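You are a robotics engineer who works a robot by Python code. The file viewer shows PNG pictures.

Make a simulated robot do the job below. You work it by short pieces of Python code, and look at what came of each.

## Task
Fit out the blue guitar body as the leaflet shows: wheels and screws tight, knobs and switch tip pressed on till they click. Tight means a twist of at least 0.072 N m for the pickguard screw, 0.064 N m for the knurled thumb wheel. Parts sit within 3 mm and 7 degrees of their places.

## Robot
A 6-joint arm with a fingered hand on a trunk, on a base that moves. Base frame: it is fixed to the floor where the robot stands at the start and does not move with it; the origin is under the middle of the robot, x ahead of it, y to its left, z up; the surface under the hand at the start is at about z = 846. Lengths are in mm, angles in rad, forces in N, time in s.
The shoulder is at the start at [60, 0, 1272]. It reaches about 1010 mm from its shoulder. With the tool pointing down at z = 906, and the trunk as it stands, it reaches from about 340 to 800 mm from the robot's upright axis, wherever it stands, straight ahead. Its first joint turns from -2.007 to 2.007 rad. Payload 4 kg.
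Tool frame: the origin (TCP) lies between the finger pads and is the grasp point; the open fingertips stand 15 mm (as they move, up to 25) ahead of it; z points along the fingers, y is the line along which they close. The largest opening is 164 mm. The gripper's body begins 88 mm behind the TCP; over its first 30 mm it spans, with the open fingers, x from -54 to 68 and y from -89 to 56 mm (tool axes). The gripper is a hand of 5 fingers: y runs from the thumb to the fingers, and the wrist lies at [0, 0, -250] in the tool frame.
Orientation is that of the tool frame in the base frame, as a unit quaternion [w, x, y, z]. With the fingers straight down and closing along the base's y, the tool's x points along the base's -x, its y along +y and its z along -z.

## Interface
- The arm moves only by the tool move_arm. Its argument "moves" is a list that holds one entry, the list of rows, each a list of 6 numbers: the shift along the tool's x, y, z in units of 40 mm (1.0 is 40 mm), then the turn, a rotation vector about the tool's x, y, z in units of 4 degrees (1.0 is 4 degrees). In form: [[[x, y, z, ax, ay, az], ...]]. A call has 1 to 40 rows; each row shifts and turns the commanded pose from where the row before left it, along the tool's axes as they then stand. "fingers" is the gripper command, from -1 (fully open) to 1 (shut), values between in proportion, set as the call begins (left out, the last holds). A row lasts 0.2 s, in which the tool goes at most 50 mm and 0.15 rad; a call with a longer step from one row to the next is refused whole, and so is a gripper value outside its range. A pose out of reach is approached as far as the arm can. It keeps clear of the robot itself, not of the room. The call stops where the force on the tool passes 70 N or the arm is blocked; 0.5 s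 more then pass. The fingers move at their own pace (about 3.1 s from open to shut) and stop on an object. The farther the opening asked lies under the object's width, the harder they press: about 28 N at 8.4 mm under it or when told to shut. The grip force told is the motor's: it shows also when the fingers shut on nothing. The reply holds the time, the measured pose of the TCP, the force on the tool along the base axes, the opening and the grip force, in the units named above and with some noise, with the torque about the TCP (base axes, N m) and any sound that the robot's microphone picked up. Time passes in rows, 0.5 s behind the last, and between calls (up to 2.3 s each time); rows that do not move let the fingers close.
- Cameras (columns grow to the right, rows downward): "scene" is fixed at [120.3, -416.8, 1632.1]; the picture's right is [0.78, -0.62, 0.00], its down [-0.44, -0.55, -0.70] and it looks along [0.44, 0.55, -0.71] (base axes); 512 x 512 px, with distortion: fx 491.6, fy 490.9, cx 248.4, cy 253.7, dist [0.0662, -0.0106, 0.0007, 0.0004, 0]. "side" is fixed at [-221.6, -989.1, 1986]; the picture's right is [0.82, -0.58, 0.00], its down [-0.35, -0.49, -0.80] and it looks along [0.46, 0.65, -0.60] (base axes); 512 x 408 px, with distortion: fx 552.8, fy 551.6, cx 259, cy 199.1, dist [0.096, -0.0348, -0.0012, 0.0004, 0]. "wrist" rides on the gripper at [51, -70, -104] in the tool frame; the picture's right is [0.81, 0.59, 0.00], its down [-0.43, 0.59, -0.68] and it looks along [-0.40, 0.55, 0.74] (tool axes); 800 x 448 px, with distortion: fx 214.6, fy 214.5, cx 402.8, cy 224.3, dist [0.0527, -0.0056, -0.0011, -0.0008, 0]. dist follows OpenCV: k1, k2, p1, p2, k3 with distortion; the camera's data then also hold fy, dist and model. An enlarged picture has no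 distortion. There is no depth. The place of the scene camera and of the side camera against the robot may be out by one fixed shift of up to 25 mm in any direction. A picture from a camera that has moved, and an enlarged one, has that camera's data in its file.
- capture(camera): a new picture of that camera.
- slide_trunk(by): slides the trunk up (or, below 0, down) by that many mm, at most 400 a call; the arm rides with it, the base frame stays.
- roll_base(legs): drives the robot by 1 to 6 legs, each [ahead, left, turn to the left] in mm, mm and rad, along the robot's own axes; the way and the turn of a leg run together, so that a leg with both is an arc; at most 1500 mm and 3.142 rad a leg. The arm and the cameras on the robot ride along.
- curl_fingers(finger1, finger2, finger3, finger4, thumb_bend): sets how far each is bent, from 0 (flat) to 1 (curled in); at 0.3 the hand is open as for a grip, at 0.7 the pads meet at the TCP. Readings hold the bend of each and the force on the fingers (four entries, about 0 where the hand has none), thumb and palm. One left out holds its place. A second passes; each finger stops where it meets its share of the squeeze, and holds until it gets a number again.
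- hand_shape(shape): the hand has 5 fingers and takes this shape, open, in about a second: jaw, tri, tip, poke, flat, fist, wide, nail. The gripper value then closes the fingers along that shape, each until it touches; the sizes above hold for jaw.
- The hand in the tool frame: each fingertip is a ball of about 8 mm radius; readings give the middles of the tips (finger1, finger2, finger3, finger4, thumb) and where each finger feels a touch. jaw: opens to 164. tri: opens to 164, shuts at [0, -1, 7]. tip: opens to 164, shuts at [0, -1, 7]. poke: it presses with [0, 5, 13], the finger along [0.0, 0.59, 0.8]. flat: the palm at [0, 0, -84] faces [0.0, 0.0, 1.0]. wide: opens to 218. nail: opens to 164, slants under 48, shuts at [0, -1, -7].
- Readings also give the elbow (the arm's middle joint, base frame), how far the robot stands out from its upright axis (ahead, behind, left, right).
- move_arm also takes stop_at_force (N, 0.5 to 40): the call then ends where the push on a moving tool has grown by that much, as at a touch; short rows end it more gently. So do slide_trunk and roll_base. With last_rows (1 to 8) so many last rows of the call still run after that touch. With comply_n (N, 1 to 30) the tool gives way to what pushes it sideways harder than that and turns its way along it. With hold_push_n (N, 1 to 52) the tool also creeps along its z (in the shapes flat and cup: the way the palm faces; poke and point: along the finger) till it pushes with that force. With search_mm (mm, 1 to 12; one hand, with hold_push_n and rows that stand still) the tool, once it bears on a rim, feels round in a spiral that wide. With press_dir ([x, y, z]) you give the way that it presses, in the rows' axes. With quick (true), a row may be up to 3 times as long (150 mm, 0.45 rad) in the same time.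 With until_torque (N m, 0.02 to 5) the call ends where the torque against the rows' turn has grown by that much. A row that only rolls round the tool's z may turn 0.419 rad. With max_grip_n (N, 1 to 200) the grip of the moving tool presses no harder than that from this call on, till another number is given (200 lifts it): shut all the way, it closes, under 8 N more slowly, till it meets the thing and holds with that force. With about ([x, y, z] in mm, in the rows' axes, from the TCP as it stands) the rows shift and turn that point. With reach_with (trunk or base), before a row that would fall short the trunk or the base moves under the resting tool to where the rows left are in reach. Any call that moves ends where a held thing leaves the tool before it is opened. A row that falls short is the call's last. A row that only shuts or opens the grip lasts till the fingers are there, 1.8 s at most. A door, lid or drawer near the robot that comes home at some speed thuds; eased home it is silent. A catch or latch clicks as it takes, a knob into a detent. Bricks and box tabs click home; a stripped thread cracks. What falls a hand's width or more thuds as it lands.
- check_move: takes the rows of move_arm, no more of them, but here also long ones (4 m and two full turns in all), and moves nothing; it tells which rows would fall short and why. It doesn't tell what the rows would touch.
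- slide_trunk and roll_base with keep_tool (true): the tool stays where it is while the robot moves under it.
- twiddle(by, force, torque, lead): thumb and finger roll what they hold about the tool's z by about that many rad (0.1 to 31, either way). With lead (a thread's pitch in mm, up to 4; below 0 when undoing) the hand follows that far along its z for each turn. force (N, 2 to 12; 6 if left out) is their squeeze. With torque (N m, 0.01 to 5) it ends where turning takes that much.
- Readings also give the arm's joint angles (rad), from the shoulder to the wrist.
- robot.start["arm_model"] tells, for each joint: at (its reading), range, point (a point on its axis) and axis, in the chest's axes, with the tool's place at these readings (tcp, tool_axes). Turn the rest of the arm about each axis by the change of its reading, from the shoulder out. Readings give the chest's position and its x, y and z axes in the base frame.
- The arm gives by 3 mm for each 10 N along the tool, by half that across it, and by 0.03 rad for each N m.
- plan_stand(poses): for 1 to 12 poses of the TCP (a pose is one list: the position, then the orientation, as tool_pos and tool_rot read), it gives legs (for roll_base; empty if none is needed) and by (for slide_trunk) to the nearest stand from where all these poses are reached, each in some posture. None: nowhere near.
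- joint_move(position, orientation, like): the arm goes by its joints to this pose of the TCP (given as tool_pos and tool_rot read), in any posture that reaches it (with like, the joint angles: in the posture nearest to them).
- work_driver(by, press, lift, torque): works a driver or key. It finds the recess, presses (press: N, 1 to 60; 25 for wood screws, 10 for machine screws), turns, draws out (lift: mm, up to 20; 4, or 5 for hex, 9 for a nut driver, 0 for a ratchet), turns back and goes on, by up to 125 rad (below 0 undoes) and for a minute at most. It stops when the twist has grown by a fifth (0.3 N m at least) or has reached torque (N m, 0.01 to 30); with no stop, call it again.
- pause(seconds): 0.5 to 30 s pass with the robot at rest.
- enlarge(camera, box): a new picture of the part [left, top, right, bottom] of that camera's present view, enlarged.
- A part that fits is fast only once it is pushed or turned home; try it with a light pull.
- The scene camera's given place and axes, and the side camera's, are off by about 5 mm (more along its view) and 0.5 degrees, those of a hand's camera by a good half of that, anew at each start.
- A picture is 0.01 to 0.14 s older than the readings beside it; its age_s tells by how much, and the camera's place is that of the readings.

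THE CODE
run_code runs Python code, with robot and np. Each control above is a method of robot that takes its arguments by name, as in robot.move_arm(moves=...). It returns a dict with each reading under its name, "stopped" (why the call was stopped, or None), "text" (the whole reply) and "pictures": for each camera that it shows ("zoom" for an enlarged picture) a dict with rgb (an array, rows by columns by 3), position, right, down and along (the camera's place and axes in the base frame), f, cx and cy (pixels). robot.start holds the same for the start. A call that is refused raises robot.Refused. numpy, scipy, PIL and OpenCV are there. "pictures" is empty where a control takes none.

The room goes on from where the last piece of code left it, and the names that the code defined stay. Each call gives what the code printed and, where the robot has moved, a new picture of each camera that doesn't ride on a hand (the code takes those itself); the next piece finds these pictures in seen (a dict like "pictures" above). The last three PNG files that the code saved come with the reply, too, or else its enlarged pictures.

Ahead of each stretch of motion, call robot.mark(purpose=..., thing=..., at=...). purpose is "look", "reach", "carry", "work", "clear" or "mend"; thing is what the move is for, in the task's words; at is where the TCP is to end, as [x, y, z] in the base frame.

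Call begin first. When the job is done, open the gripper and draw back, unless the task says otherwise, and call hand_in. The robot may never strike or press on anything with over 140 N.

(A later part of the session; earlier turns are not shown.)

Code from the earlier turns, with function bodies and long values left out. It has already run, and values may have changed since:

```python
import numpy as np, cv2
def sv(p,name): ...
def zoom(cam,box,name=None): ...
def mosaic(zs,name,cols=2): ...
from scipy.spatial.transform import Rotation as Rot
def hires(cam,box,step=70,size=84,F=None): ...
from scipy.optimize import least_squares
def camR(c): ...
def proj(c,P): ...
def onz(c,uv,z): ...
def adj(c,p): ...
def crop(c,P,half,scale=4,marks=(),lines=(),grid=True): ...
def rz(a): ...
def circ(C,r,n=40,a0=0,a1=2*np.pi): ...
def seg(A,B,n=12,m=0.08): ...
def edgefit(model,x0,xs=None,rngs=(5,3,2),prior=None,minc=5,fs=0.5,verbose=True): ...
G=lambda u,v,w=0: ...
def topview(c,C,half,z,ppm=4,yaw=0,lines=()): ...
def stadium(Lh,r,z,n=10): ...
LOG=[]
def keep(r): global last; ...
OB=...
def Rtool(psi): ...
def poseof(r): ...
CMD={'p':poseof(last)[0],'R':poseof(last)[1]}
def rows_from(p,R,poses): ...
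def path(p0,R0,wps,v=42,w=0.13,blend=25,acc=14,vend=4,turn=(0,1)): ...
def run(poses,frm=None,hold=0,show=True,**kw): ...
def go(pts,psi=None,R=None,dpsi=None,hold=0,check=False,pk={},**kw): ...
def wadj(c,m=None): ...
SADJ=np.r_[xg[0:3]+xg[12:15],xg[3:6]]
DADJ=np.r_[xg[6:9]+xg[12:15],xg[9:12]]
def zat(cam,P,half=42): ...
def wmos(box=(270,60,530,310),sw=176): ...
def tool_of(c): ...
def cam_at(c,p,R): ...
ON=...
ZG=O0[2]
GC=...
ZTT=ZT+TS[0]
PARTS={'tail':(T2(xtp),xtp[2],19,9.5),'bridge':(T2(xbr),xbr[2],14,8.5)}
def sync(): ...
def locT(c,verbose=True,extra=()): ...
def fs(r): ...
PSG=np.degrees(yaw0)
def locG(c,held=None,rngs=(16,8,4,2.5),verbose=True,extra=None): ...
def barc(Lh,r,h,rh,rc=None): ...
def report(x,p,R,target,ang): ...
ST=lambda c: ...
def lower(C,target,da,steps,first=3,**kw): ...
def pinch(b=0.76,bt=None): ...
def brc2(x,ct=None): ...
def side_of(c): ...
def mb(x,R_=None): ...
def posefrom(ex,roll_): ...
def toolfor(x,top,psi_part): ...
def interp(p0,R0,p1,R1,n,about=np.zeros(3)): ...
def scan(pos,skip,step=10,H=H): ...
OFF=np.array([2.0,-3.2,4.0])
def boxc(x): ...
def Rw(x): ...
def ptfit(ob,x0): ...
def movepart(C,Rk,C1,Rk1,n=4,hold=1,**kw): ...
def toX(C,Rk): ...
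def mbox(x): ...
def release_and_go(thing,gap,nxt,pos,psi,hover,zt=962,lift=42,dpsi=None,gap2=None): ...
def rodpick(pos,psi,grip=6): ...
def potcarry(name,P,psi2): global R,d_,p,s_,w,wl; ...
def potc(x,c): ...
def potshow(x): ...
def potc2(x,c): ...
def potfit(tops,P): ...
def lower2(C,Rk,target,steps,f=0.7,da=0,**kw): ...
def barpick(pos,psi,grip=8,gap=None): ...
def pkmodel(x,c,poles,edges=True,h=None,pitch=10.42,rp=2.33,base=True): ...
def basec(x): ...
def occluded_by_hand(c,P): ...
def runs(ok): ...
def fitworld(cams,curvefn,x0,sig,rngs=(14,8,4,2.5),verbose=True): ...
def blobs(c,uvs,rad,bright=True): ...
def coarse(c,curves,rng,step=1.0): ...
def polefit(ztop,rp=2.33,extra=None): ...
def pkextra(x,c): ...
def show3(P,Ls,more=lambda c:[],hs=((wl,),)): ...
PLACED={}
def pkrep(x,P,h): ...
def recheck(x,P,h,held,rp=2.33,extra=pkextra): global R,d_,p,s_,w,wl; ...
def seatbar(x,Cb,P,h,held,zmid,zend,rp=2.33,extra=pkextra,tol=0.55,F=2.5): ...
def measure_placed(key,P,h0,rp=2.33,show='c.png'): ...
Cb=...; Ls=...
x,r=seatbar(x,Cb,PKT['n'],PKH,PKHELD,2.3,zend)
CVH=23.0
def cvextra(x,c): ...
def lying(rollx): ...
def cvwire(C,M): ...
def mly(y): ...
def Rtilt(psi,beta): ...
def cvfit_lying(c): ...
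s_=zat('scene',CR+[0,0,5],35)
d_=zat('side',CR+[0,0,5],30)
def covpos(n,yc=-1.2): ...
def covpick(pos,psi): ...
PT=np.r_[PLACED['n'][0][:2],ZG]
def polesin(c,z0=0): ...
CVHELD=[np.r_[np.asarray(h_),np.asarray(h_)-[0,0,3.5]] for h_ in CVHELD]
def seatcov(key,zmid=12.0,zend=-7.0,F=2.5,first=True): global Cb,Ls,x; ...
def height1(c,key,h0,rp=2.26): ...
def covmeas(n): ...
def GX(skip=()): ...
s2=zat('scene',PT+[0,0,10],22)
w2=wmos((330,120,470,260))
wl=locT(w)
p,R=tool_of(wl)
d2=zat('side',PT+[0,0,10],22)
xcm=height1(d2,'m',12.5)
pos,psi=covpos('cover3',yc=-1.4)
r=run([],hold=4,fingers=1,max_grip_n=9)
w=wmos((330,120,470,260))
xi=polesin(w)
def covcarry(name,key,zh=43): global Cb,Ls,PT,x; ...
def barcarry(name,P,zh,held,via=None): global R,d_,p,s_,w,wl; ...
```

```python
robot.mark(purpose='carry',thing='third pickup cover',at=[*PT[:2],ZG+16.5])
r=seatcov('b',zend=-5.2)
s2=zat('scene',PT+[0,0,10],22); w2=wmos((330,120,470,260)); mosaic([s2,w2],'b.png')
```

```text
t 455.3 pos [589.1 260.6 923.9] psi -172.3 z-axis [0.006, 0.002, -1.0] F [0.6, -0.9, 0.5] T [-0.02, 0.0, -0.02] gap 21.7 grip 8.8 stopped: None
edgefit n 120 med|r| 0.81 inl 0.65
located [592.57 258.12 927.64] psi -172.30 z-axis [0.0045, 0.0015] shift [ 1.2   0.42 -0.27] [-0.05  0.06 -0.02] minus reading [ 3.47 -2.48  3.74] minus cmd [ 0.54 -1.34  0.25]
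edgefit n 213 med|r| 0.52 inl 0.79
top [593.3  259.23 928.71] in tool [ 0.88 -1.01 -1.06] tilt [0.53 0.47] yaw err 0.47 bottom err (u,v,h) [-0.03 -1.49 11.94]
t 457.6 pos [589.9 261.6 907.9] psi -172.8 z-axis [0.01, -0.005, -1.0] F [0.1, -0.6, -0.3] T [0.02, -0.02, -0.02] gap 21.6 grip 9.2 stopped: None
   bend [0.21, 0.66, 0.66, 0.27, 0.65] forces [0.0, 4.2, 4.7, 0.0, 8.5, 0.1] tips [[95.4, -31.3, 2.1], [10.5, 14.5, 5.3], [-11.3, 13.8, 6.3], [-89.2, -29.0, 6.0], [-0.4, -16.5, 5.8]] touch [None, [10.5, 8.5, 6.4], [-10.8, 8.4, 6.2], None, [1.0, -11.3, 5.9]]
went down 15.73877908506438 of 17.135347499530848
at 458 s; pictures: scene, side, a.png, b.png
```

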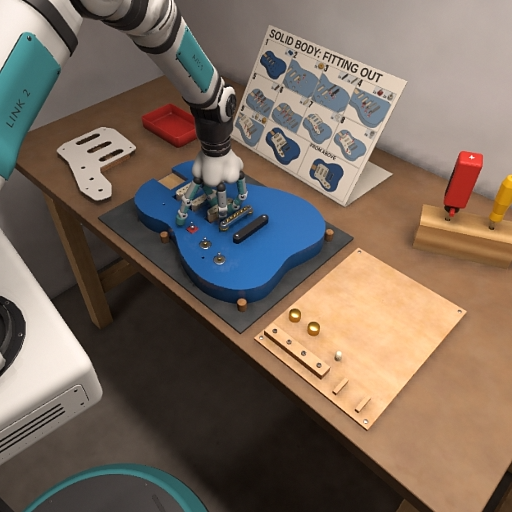

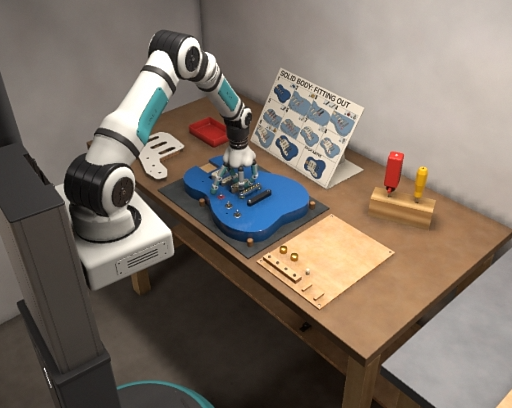

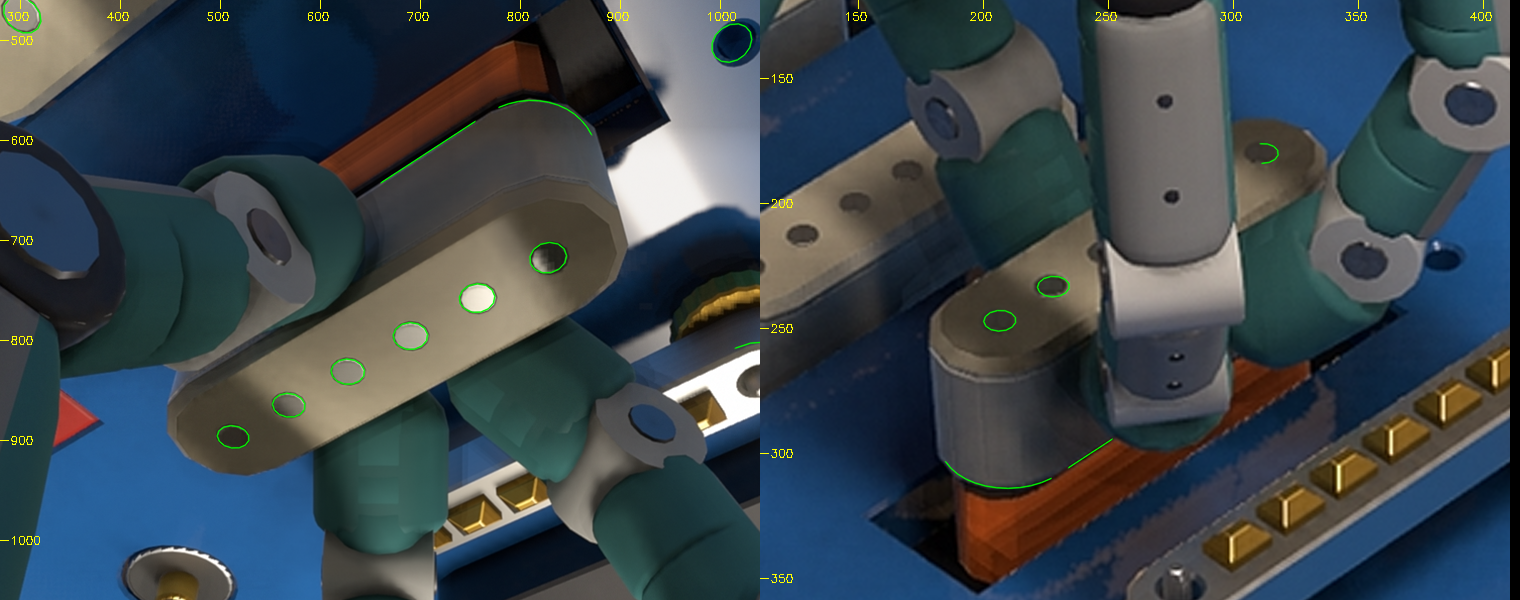

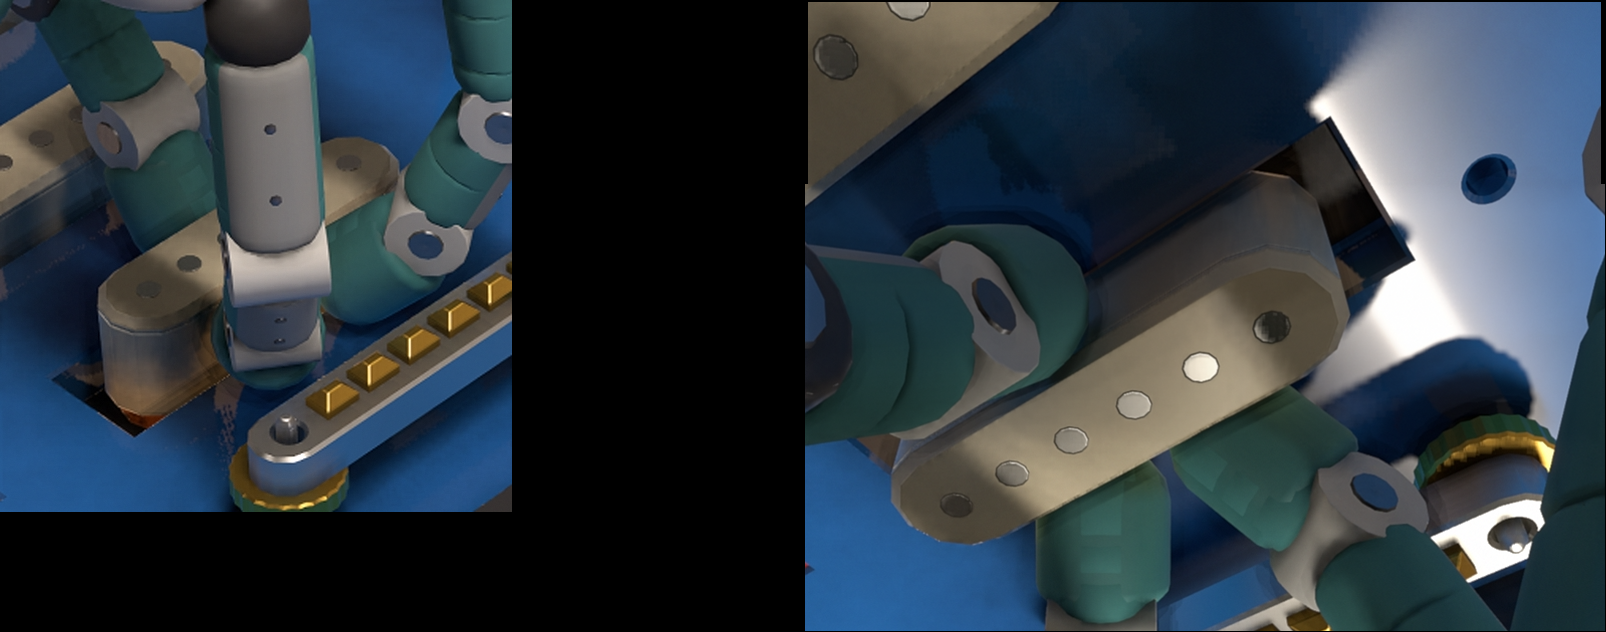

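```python
PGc=np.array([490,660,863.])
print(proj(adj(seen['scene'],SADJ),PGc),proj(adj(seen['side'],DADJ),PGc))
sg_=zat('scene',PGc,44); dg_=zat('side',PGc,36)
mosaic([cv2.resize(sg_['rgb'],None,fx=1.6,fy=1.6,interpolation=cv2.INTER_CUBIC),cv2.resize(dg_['rgb'],None,fx=1.6,fy=1.6,interpolation=cv2.INTER_CUBIC)],'a.png')
```

```text
[ 99.05 159.55] [158.15 152.95]
at 458 s; pictures: a.png
```

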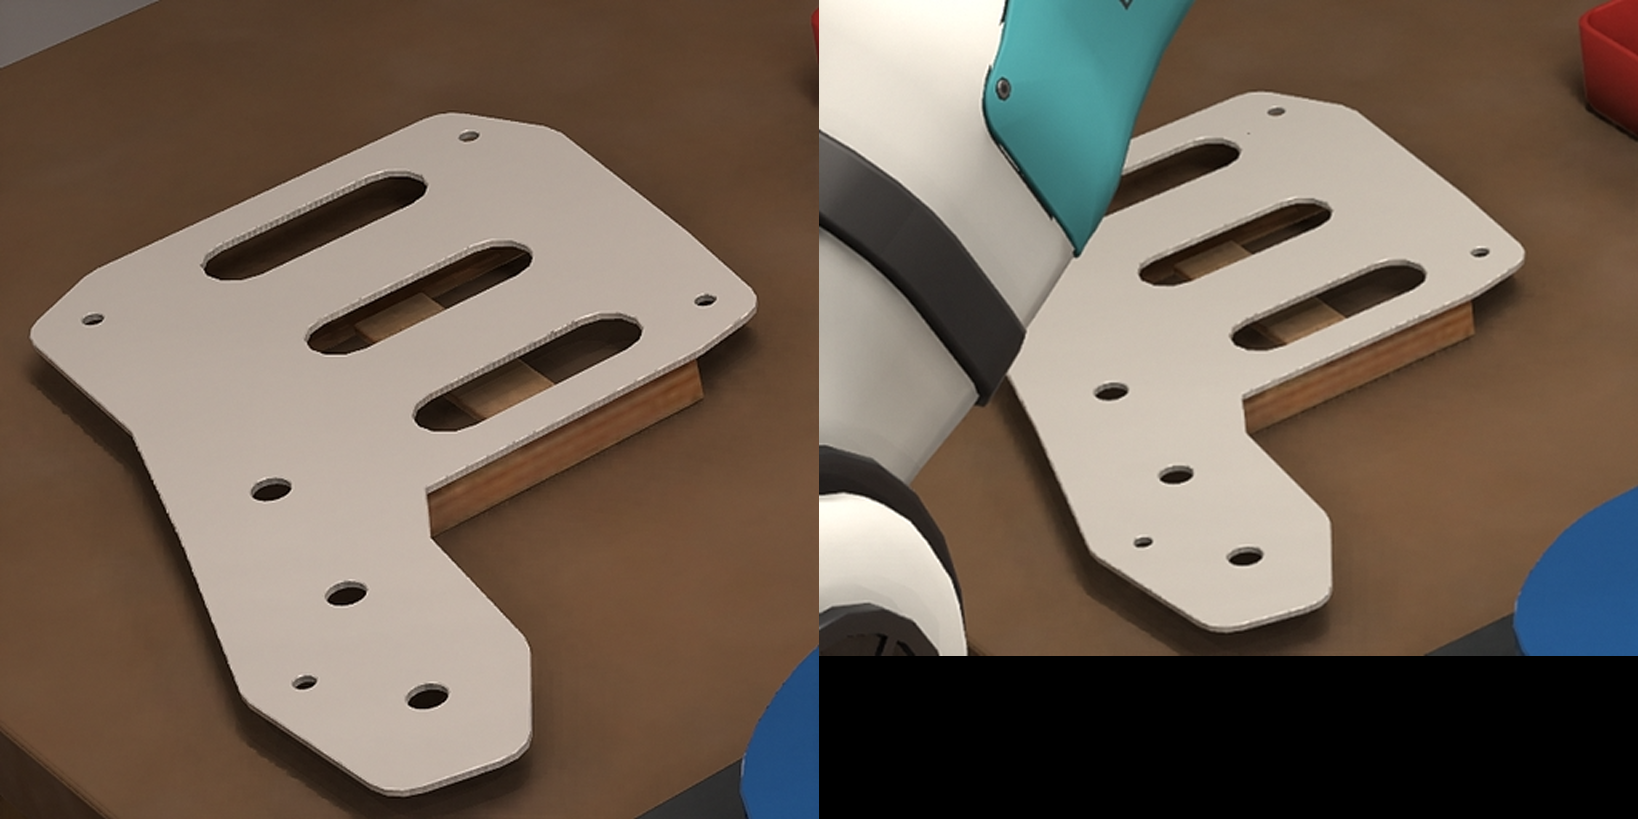

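```python
print(GC)
names=['Hnn','Hnf','Hbr','Hpot','sw','P1','P2']
ps_=np.array([(93,319),(469,135),(706,299),(304,682),(271,489),(347,593),(428,696)])/1.6
pd_={'Hnf':(1276,111),'Hbr':(1480,252),'Hpot':(1143,542),'sw':(1111,391),'P1':(1176,474),'P2':(1245,556)}
def pgres(x):
    W=lambda n:np.r_[x[:3]]+rz(x[3])@[*GC[n],0]
    o=[proj(sg_,W(n))-u for n,u in zip(names,ps_)]+[proj(dg_,W(n))-(np.array(u)-[819,0])/1.6 for n,u in pd_.items()]
    return np.concatenate(o)
s=least_squares(pgres,[525,657,863,0.12]); print(s.x,np.degrees(s.x[3]),np.abs(s.fun).max())
xg=np.r_[s.x[:3],0,0,s.x[3]]
def pgmodel(x,c,rs=(2.9,5.5,36.5-11,11),z=0):
    L=[circ([*GC[n],z],rs[0],16) for n in names[:4]]+[circ([*GC[n],z],rs[1],24) for n in names[4:]]
    for v in (0,54.04,108.12): L+=[l+[0,v,0] for l in stadium(rs[2],rs[3],z,14)]
    return [l@Rw(x).T+x[:3] for l in L]
y=edgefit(lambda y:[(c,l) for c in(sg_,) for l in pgmodel(np.r_[y[:2],xg[2],0,0,y[2]],c,y[3:])],np.r_[xg[:2],xg[5],2.9,5.5,25.5,11],xs=[1,1,.01,1,1,1,1],rngs=(4,3,2)); print(y,np.degrees(y[2]))
im=topview(sg_,xg[:3]+rz(xg[5])@[-30,5,0],(120,150),xg[2],ppm=4,yaw=xg[5],lines=pgmodel(np.r_[y[:2],xg[2],0,0,y[2]],None,y[3:])); sv(im,'a.png')
```

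```text
{'m': (0.07, 54.04), 'n': (0.13, 108.12), 'sw': (-82.04, 4.03), 'P1': (-94.06, -51.12), 'P2': (-104.2, -104.12), 'Hpot': (-123.13, -76.01), 'Hbr': (56.12, -6.99), 'Hnn': (-71.9, 112.2), 'Hnf': (59.28, 116.2)}
[525.47 654.86 863.19   0.12] 6.9631806306847475 0.4886835536713079
edgefit n 304 med|r| 0.17 inl 0.99
[525.35 655.07   0.12   2.96   5.38  25.51  10.92] 6.974192117744651
at 458 s; pictures: a.png
```

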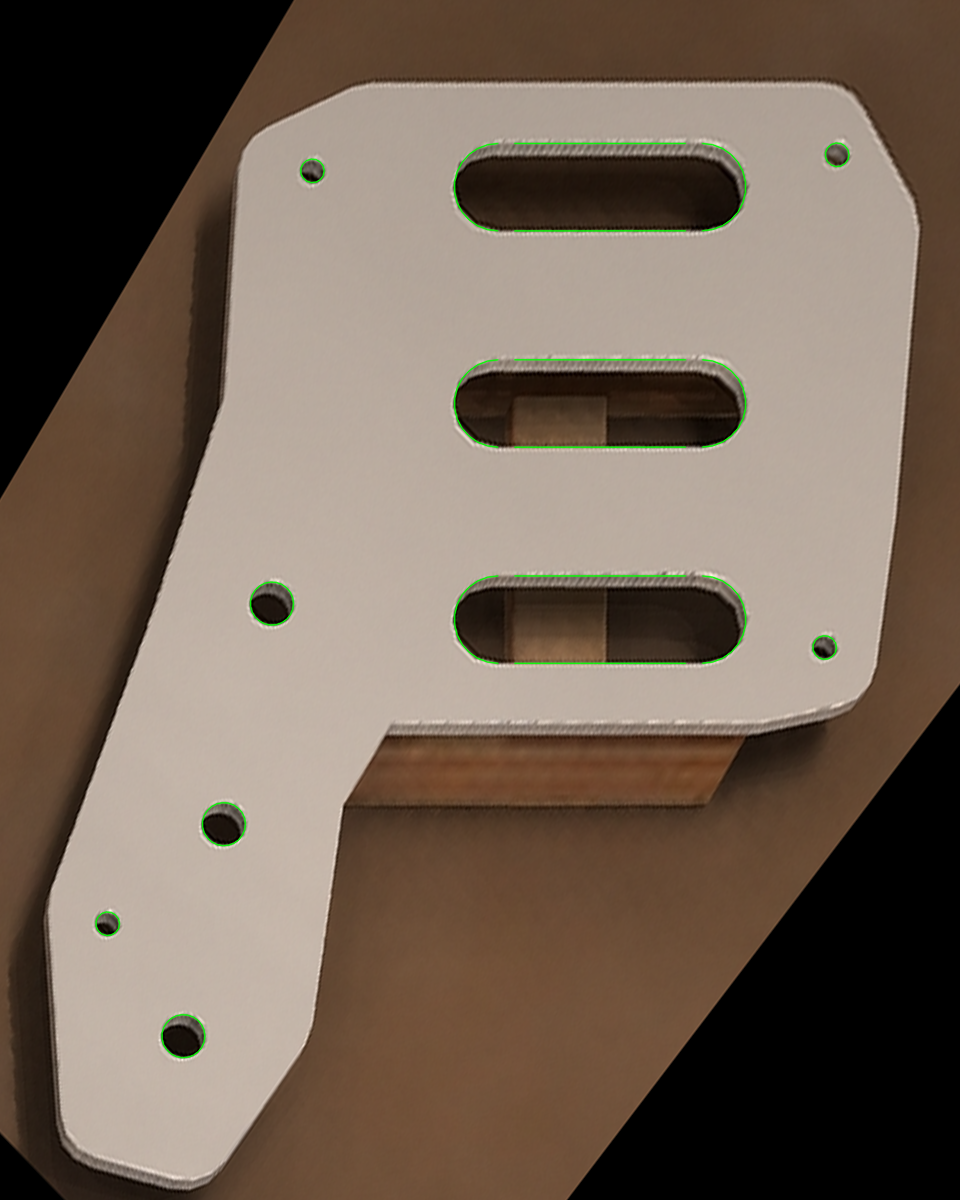

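```python
xg=np.r_[y[:2],xg[2],0,0,y[2]]; RS=y[3:].copy()
pr,Rr=poseof(last); pr=pr+OFF+[1.2,0.6,0]
T1=pr+Rr@[95.4,-31.3,2.1]; T4=pr+Rr@[-89.2,-29,6]
ims=[]
for T in (T1,T4):
    for cam in('scene','side'):
        c=zat(cam,T+[0,0,25],42); ims.append(crop(c,T+[0,0,22],(110,130),3,marks=[T],lines=[seg(T,T+[0,0,40],5)]))
mosaic(ims,'a.png',2)
wf=robot.capture(camera='wrist')['pictures']['wrist']; sv(cv2.resize(wf['rgb'],None,fx=2,fy=2,interpolation=cv2.INTER_CUBIC),'b.png')
```

```text
at 458 s; pictures: a.png, b.png
```

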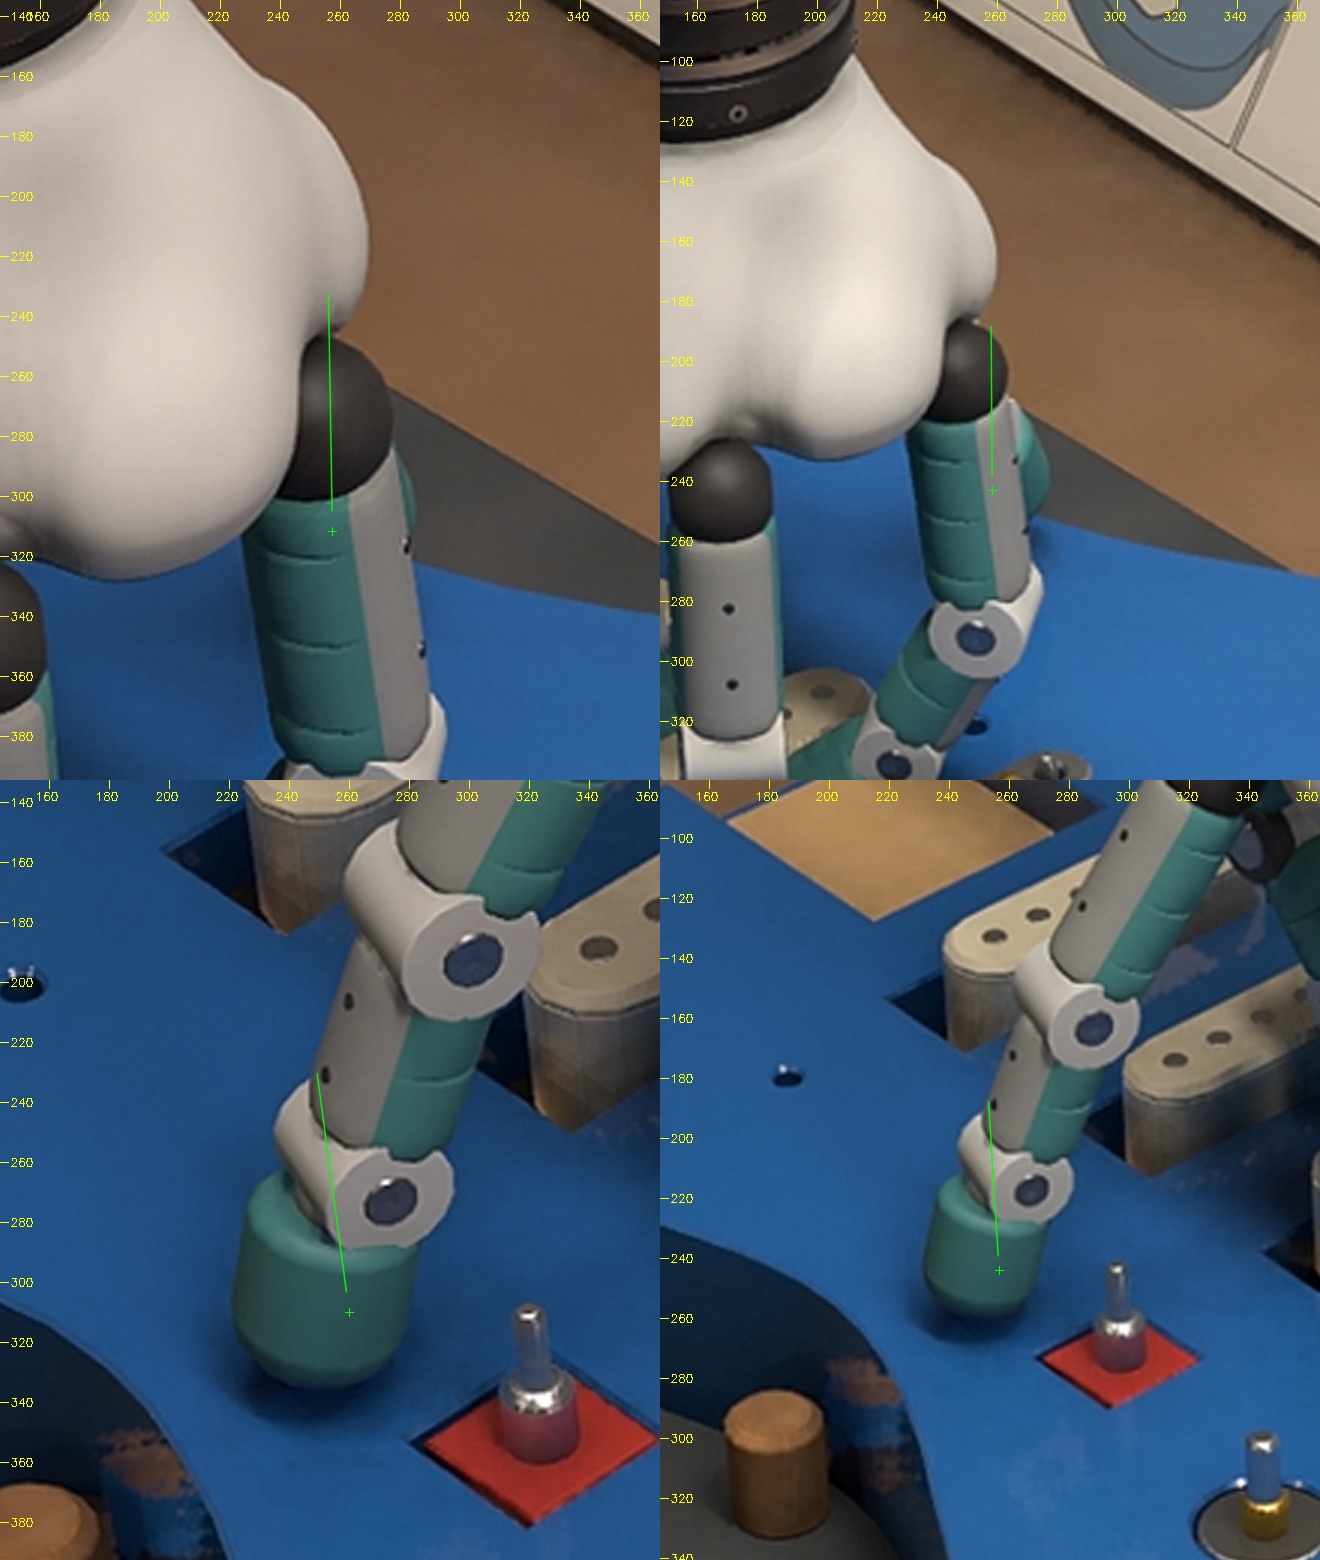

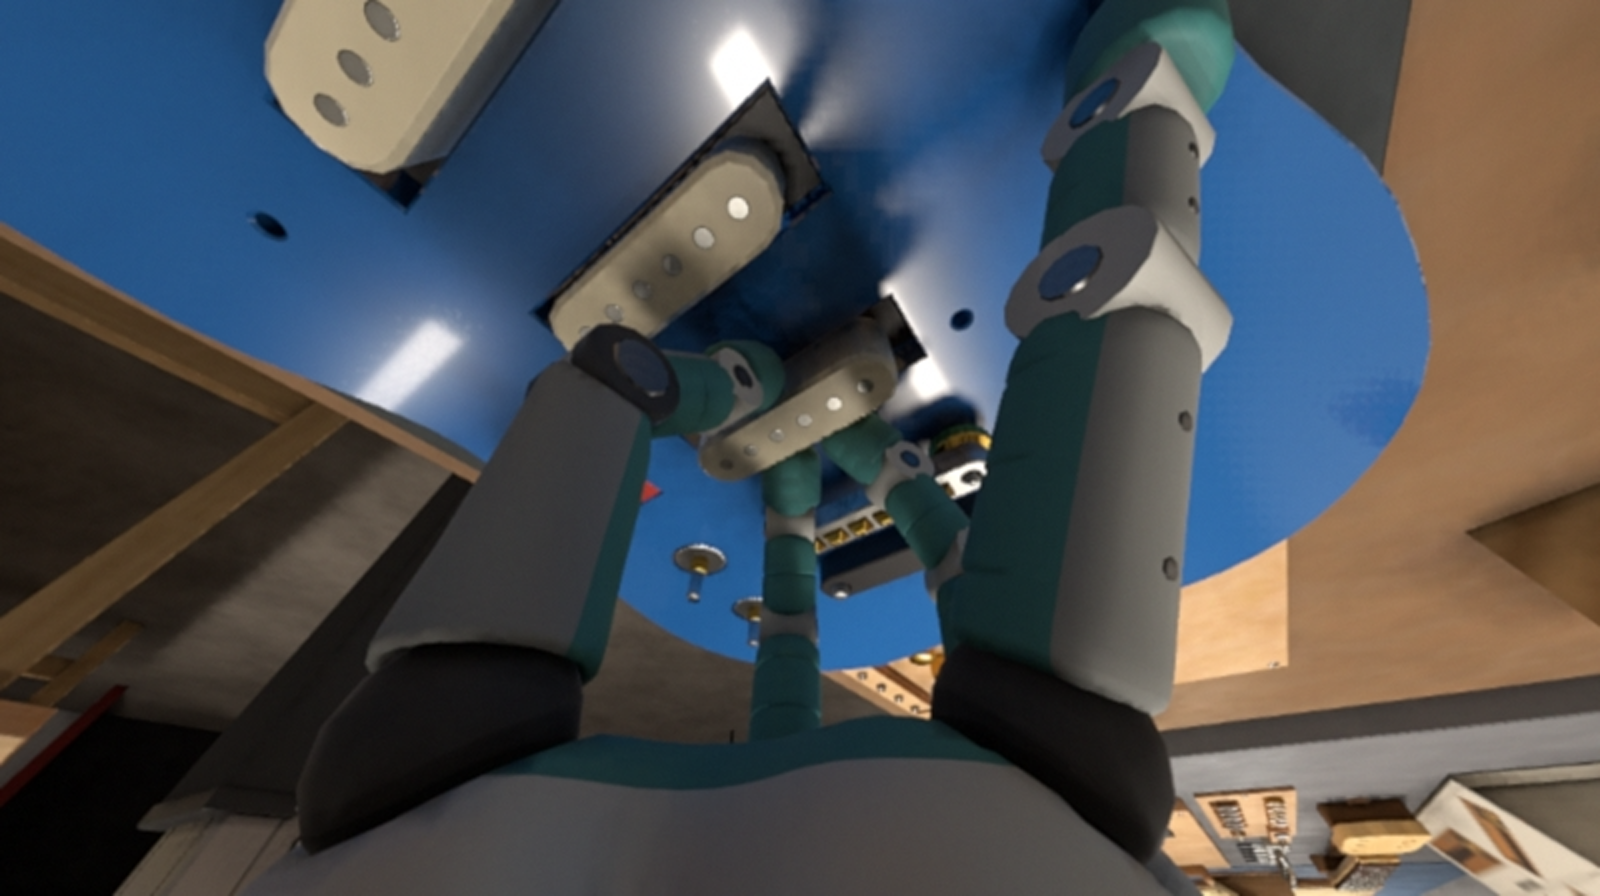

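```python
def fingerpt(c,uv,az,off,p_,R_):
    d=np.array([np.cos(az),np.sin(az),0]); n=np.array([-d[1],d[0],0])
    o=R_.T@(c['position']-p_); rr=R_.T@(onz(c,np.array(uv,float),c['position'][2]-100)-c['position'])
    s=np.sign(o@n); t=(s*off-o@n)/(rr@n); q=o+t*rr; return np.round([q@d,q[2]],1)
pr,Rr=poseof(last); pr=pr+OFF+[1.2,0.6,0]
c4s=zat('scene',T4+[0,0,25],42); c4d=zat('side',T4+[0,0,25],42); c1d=zat('side',T1+[0,0,25],42)
a4=np.radians(198)
for off in (8,9,10):
    print(off,'f4',[fingerpt(c4s,u,a4,off,pr,Rr) for u in((274,273),(301.5,192))],[fingerpt(c4d,u,a4,off,pr,Rr) for u in((268,217.5),(288.5,162.5))],
      'f2',[fingerpt(c1d,u,np.radians(54),off,pr,Rr) for u in((225,334.5),(253,292))])
ww=wadj(wf); print({k:wf[k] for k in('f','cx','cy','dist')})
def undist(uv): 
    K=np.array([[wf['f'],0,wf['cx']],[0,wf['f'],wf['cy']],[0,0,1]]); return cv2.undistortPoints(np.array([[uv]],float),K,np.array(wf['dist']),P=K)[0,0]
ct=cam_at(ww,np.zeros(3),np.eye(3))
def fp_w(uv,az,off):
    d=np.array([np.cos(az),np.sin(az),0]); n=np.array([-d[1],d[0],0]); u=undist(uv); rr=camR(ct)@[(u[0]-ct['cx'])/ct['f'],(u[1]-ct['cy'])/ct['f'],1]; o=ct['position']; s=np.sign(o@n); t=(s*off-o@n)/(rr@n); q=o+t*rr; return np.round([q@d,q[2]],1)
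for off in (8,9,10): print(off,'f1',[fp_w(np.array(u)/2-0.25,np.radians(-18),off) for u in((1095,101),(1071,271))],'f2',fp_w(np.array((908,458))/2-0.25,np.radians(54),off))
tips=[(l['bend'][i],np.hypot(*l['fingertips'][i][:2]),l['fingertips'][i][2]) for l in LOG if 'bend' in l for i in range(4)]
tips=np.array(sorted(set(tips))); 
for b in np.arange(0,0.36,0.02):
    m=abs(tips[:,0]-b)<0.011
    if m.any(): print('%.2f'%b,tips[m].mean(0),m.sum())
```

```text
8 f4 [array([ 89.3, -15.6]), array([ 75.5, -46.3])] [array([ 89. , -15.2]), array([ 75.5, -46.5])] f2 [array([33.8, -7.6]), array([ 49.7, -37.3])]
9 f4 [array([ 89.6, -16.5]), array([ 75.9, -47.2])] [array([ 89.3, -15.9]), array([ 75.8, -47.3])] f2 [array([34. , -8.3]), array([ 49.9, -38. ])]
10 f4 [array([ 89.9, -17.4]), array([ 76.2, -48.1])] [array([ 89.7, -16.7]), array([ 76.2, -48. ])] f2 [array([34.2, -9. ]), array([ 50.1, -38.7])]
{'f': 214.6, 'cx': 402.8, 'cy': 224.3, 'dist': array([ 0.05, -0.01, -0.  , -0.  ,  0.  ])}
8 f1 [array([ 91.1, -18.8]), array([ 74.3, -47.5])] f2 [34.2 -9.3]
9 f1 [array([ 90.6, -21. ]), array([ 74.2, -48.9])] f2 [ 33.5 -10.6]
10 f1 [array([ 90. , -23.2]), array([ 74.1, -50.4])] f2 [ 32.7 -11.8]
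0.00 [  0.   118.04 -10.47] 89
0.02 [  0.02 116.38  -8.56] 5
0.04 [  0.04 115.47  -8.3 ] 4
0.06 [  0.06 115.14  -8.23] 6
0.08 [  0.08 114.37  -7.04] 8
0.10 [  0.1  112.97  -6.67] 9
0.12 [  0.12 110.85  -4.63] 6
0.14 [  0.14 108.03  -2.19] 10
0.16 [  0.16 105.52  -0.54] 20
0.18 [  0.18 103.89   0.32] 35
0.20 [  0.2  101.94   1.41] 35
0.22 [ 0.22 99.59  2.75] 24
0.24 [ 0.24 97.54  3.88] 19
0.26 [ 0.27 94.2   4.89] 50
0.28 [ 0.27 93.61  5.02] 41
0.30 [ 0.31 88.62  6.92] 6
0.32 [ 0.31 87.85  6.88] 4
0.34 [ 0.34 79.66 10.6 ] 3
at 458 s; pictures: 1014_zoom.png, 1015_zoom.png, 1016_zoom.png
```

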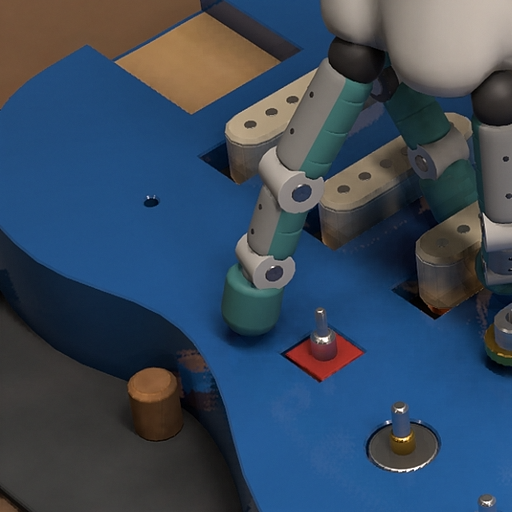

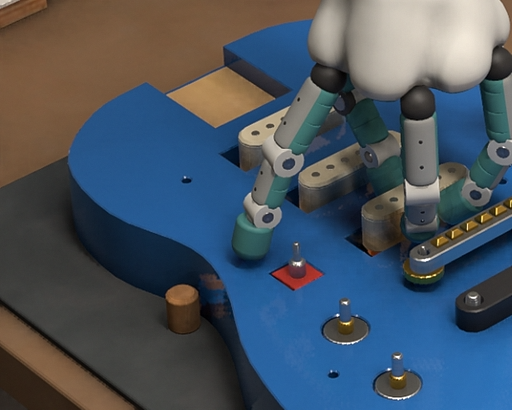

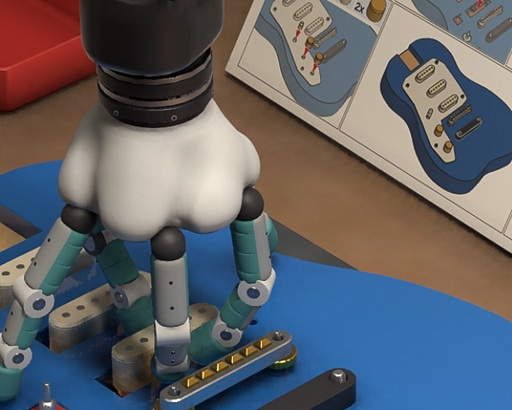

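```python
def quat(R): q=Rot.from_matrix(R).as_quat(); return [q[3],q[0],q[1],q[2]]
def PG(u,v,w=0,x=None):
    x=xg if x is None else x
    return x[:3]+Rw(x)@np.array([u,v,w],float)
psg=np.degrees(xg[5])-90
gp=PG(-66,27,-2.5-2+6.5); print(gp,psg)
drv=np.array([935,-79,1040.])
P=lambda p_,psi:[*map(float,p_-OFF),*map(float,quat(Rtool(psi)))]
for nm,ps in (('guard',[P(gp,psg),P(gp+[0,0,100],psg)]),('guard+guitar',[P(gp,psg),P(gp+[0,0,100],psg),P(G(-66,27,25),psg)]),('driver',[P(drv,-90),P(drv+[0,0,90],-90)]),
    ('all',[P(gp,psg),P(gp+[0,0,100],psg),P(G(-66,27,25),psg),P(drv,-90),P(drv+[0,0,90],-90)])):
    o=robot.plan_stand(poses=ps); print(nm,o['text'])
sync()
ps=path(CMD['p'],CMD['R'],{'p':[CMD['p']+[0,0,60],gp+[0,-20,100],gp],'R':Rtool(psg)}); c=robot.check_move(moves=[rows_from(CMD['p'],CMD['R'],ps)]); print(len(ps),c['text'])
print(robot.start['arm_model']); print(last['text'])
```

```text
[456.56 673.85 865.19] -83.02580788225535
guard legs: [[150.0, 150.0, 0.0]]
by: 0.0
guard+guitar legs: [[150.0, 150.0, 0.0]]
by: 0.0
driver legs: [[300.0, 0.0, 0.0]]
by: 0.0
all legs: [[300.0, 75.0, 0.0]]
by: 100.0
17 would fall short: row 13, 14, 15, 16 (row 13: the arm is stretched; short by 8.0 mm and 0.017 rad; no clear posture reaches the last pose from here; it does with the base 71.0 mm ahead and 71.0 to the left; it does with the tool turned by [0.419, -0.332, 0.0] rad about the base axes; with reach_with the robot looks for a place from which the rows are in reach)
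fingertips at the last pose, as now bent (base frame): [[412.0, 770.0, 861.0], [467.0, 691.0, 857.0], [469.0, 669.0, 857.0], [436.0, 587.0, 856.0], [437.0, 677.0, 857.0]]
{'at': [-0.27454, 0.18937, 0.0, 1.98374, 0.0, 0.96831, -1.29608], 'range': [[-1.95477, 1.95477], [-0.31416, 2.70526], [0.0, 0.0], [0.03491, 2.56563], [-2.86234, 2.86234], [-1.41372, 1.41372], [-3.00197, 3.00197]], 'point': [[58.7, -1.5, -99.6], [58.6, -1.6, 0.4], [77.7, 3.7, 104.4], [159.0, 26.4, 339.6], [282.9, 61.3, 298.6], [501.1, 122.9, 143.2], [501.2, 123.0, 73.2]], 'axis': [[0.0011, 0.0013, -1.0], [-0.2711, 0.9626, 0.0009], [0.0, 0.0, 0.0], [-0.2711, 0.9626, 0.0009], [0.7937, 0.2241, -0.5655], [-0.2711, 0.9626, 0.0009], [0.0012, 0.0013, -1.0]], 'slides': [False, False, False, False, False, False, False], 'tcp': [501.4, 123.2, -106.8], 'tool_axes': [[-1.0, 0.0002, -0.0012], [0.0002, 1.0, 0.0013], [0.0012, 0.0013, -1.0]]}
t: 457.6
tool_pos: [589.9, 261.6, 907.9]
tool_rot: [0.003, 0.998, 0.063, 0.005]
wrist_force: [0.1, -0.6, -0.3]
wrist_torque: [0.02, -0.02, -0.02]
finger_gap: 21.6
finger_force: 9.2
shape: tip
bend: [0.21, 0.66, 0.66, 0.27, 0.65]
finger forces: [0.0, 4.2, 4.7, 0.0, 8.5, 0.1]
fingertips: [[95.4, -31.3, 2.1], [10.5, 14.5, 5.3], [-11.3, 13.8, 6.3], [-89.2, -29.0, 6.0], [-0.4, -16.5, 5.8]]
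touch: [-, [10.5, 8.5, 6.4], [-10.8, 8.4, 6.2], -, [1.0, -11.3, 5.9]]
joint angles: [-0.463, 0.929, 0.0, 1.546, -0.014, 0.656, 1.92]
elbow: [332.5, 136.7, 1454.9]
joints allow a turn about the tool's z of: [1.047, -4.887]
trunk travel left (down, up): [-800.0, 190.0]
robot x, y, heading: [2.3, -2.3, 0.001]
stands out: [694.0, 308.0, 366.0, 308.0]
chest position: [3.5, 2.2, 1270.7]
chest axes: [[1.0, 0.0, -0.0019], [0.0, 1.0, -0.002], [0.0019, 0.002, 1.0]]
at 458 s; pictures: scene, side
```

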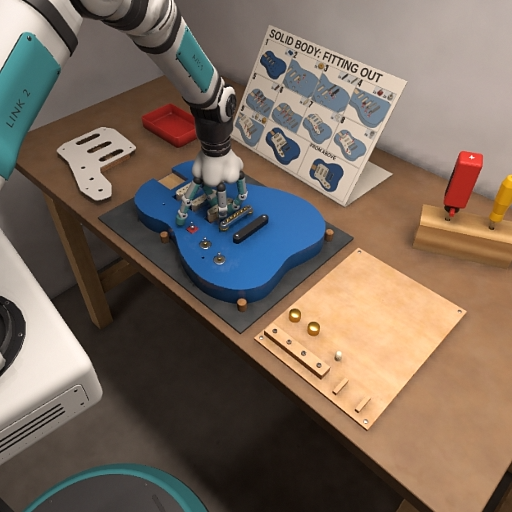

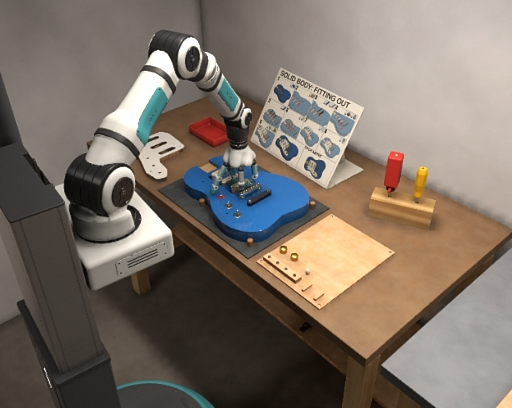

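```python
sc=adj(seen['scene'],SADJ); sd=adj(seen['side'],DADJ)
h1=hires('side',[40,130,400,408]); o1=adj(h1,DADJ)
h2=hires('scene',[0,150,512,512]); o2=adj(h2,SADJ)
def small(o,s):
    q=dict(o); q['rgb']=cv2.resize(np.clip(255*(o['rgb']/255.)**0.6,0,255).astype(np.uint8),None,fx=s,fy=s,interpolation=cv2.INTER_AREA); q['f']=o['f']*s; q['cx']=(o['cx']+.5)*s-.5; q['cy']=(o['cy']+.5)*s-.5; return q
q1=small(o1,0.55); q2=small(o2,0.45)
for q,n in((q1,'a.png'),(q2,'b.png')):
    H_,W_=q['rgb'].shape[:2]; sv(crop(q,[W_/2,H_/2],(W_/2,H_/2),1,lines=[circ([2,-2,z],308,80) for z in(0,300)]),n)
```

```text
at 458 s; pictures: a.png, b.png
```

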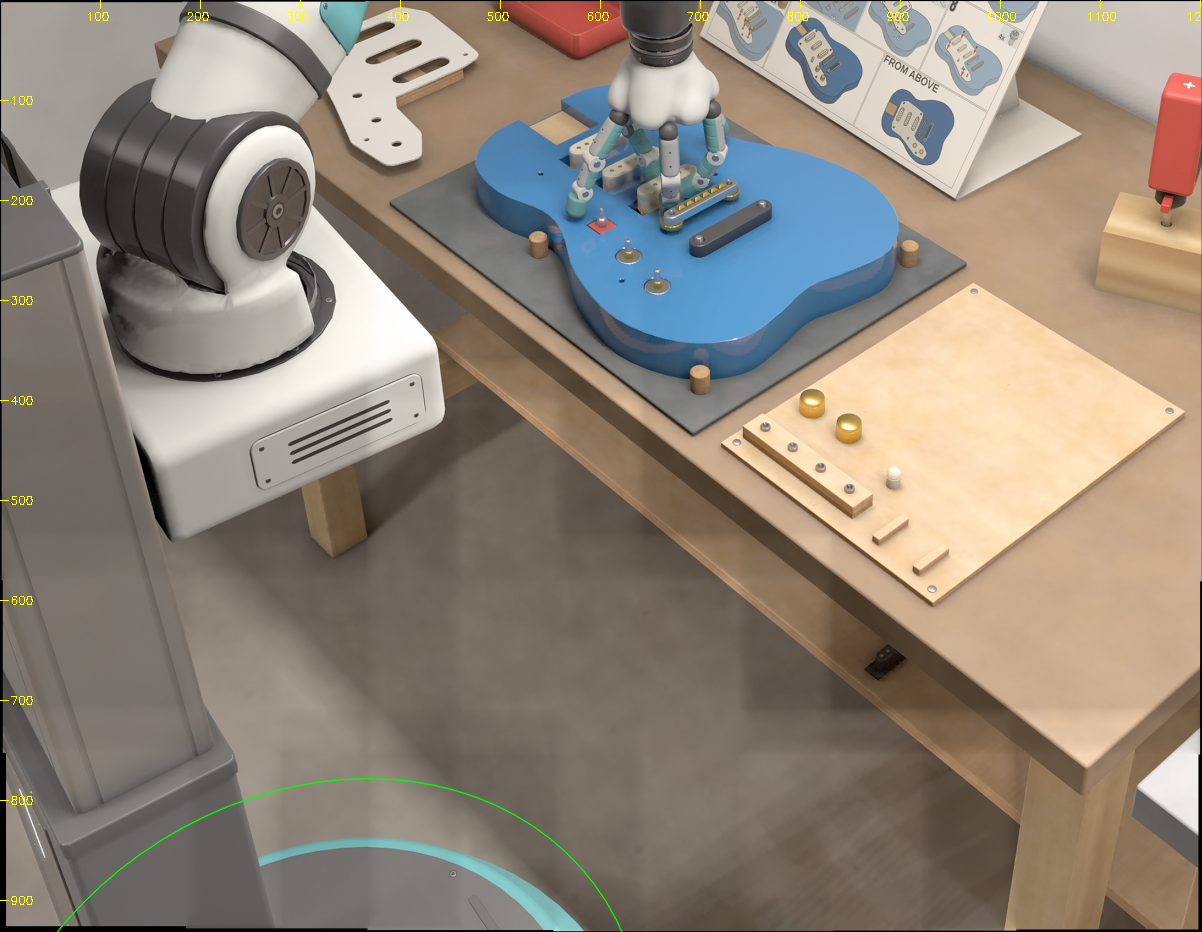

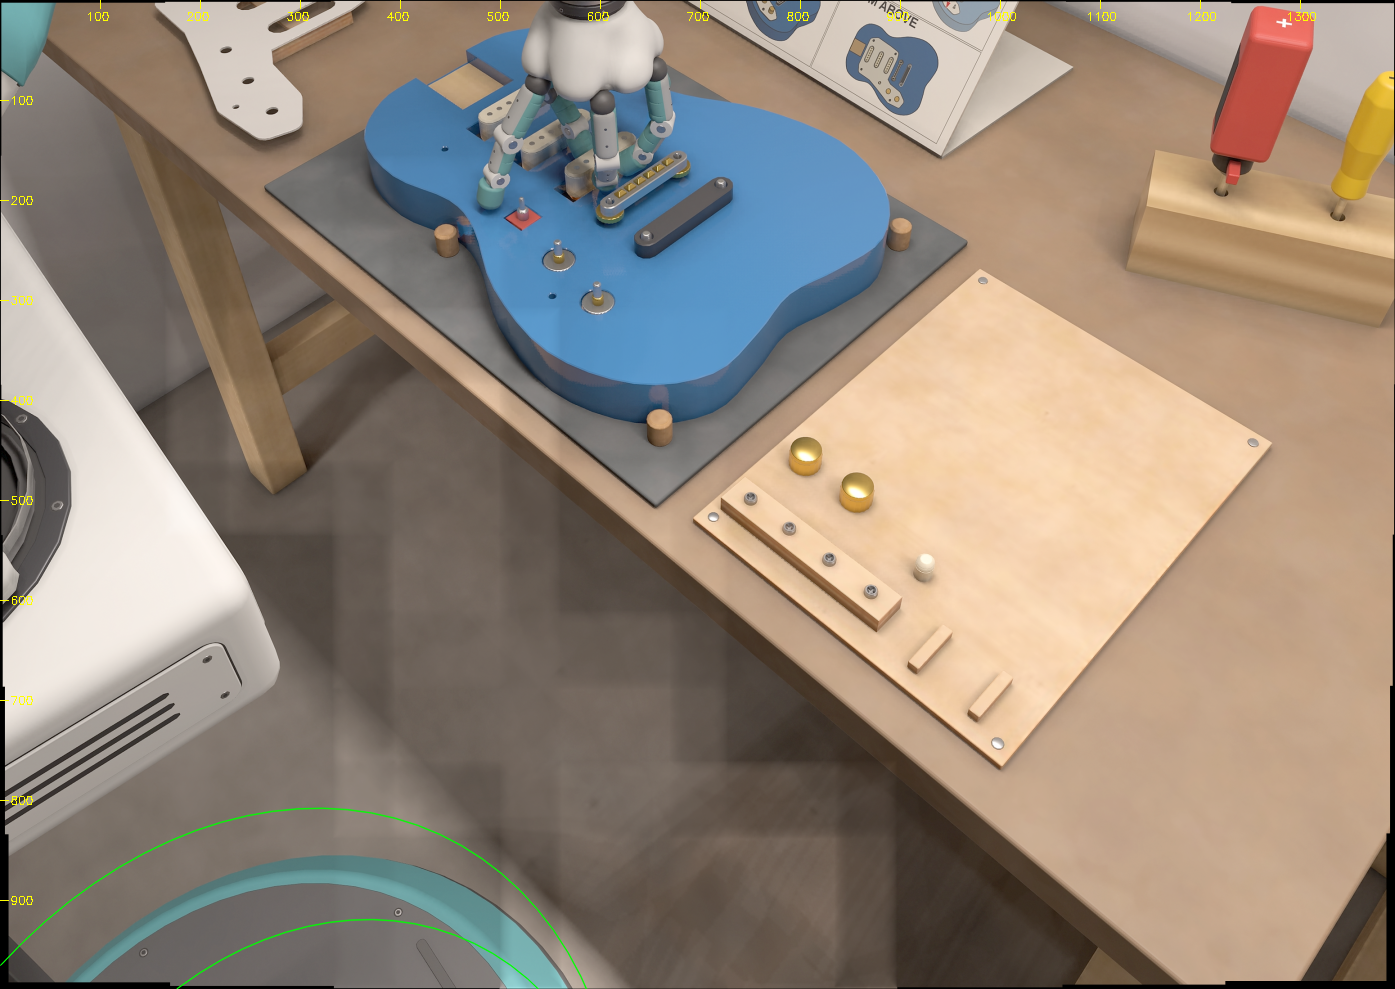

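```python
def reachable(P_,psi,base=(0,0),dz=0,lift=0):
    q=np.array(P_,float)-[base[0],base[1],dz]; p0,R0=CMD['p'],CMD['R']
    ps=[(p0+[0,0,60],R0)]+interp(p0+[0,0,60],R0,q+[0,0,lift],Rtool(psi),10)+[(q,Rtool(psi))]
    t=robot.check_move(moves=[rows_from(p0,R0,ps)])['text'].split('\n')[0]; return t[:150]
tests={'guard':(gp,psg),'guardup':(gp+[0,0,100],psg),'place':(G(-66,27,25),psg),'drv':(drv,-90),'drvup':(drv+[0,0,70],-90),'scr1':([491,-41,990],-120),'scr1up':([491,-41,1080],-120),'scr4':([503,-143,990],-120),
 'Hpot':(G(*GC['Hpot'],130),-90),'Hpotup':(G(*GC['Hpot'],190),-90),'P2':(G(*GC['P2'],22),-88),'P2b':(G(*GC['P2'],22),-173),'knob':([546,-36,868],-173),'tip':([545,-150,868],-173)}
for base in((150,30),(175,40)):
    print(base)
    for n,(P_,psi) in tests.items(): print('  ',n,reachable(P_,psi,base))
z_=zoom('side',[285,305,335,345]); sv(np.clip(255*(z_['rgb']/255.)**0.5,0,255).astype(np.uint8),'a.png')
sv(cv2.resize(np.clip(255*(robot.start['pictures']['side']['rgb'][280:380,260:380]/255.)**0.5,0,255).astype(np.uint8),None,fx=5,fy=5),'b.png')
```

```text
(150, 30)
   guard every row is in reach
   guardup every row is in reach
   place every row is in reach
   drv every row is in reach
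   drvup every row is in reach
   scr1 would fall short: row 11, 12 (row 11: joint 3 at its end (1 is at the shoulder); short by 15.0 mm and 0.035 rad; the last pose is in reach with the tr
   scr1up would fall short: row 11, 12 (row 11: joint 3 at its end (1 is at the shoulder); short by 10.0 mm and 0.017 rad; the last pose is in reach with the tr
   scr4 every row is in reach
   Hpot every row is in reach
   Hpotup every row is in reach
   P2 every row is in reach
   P2b every row is in reach
   knob every row is in reach
   tip every row is in reach
(175, 40)
   guard every row is in reach
   guardup every row is in reach
   place every row is in reach
   drv every row is in reach
   drvup every row is in reach
   scr1 would fall short: row 10, 11, 12 (row 10: joint 3 at its end (1 is at the shoulder); short by 30.0 mm and 0.052 rad; the last pose is in reach with th
   scr1up would fall short: row 10, 11, 12 (row 10: joint 3 at its end (1 is at the shoulder); short by 31.0 mm and 0.052 rad; no clear posture reaches the last
   scr4 every row is in reach
   Hpot would fall short: row 11, 12 (row 11: joint 3 at its end (1 is at the shoulder); short by 21.0 mm and 0.087 rad; the last pose is in reach with the tr
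   Hpotup would fall short: row 11, 12 (row 11: joint 3 at its end (1 is at the shoulder); short by 17.0 mm and 0.07 rad; the last pose is in reach with the tru
   P2 every row is in reach
   P2b every row is in reach
   knob every row is in reach
   tip every row is in reach
at 458 s; pictures: scene, side, a.png, b.png
```

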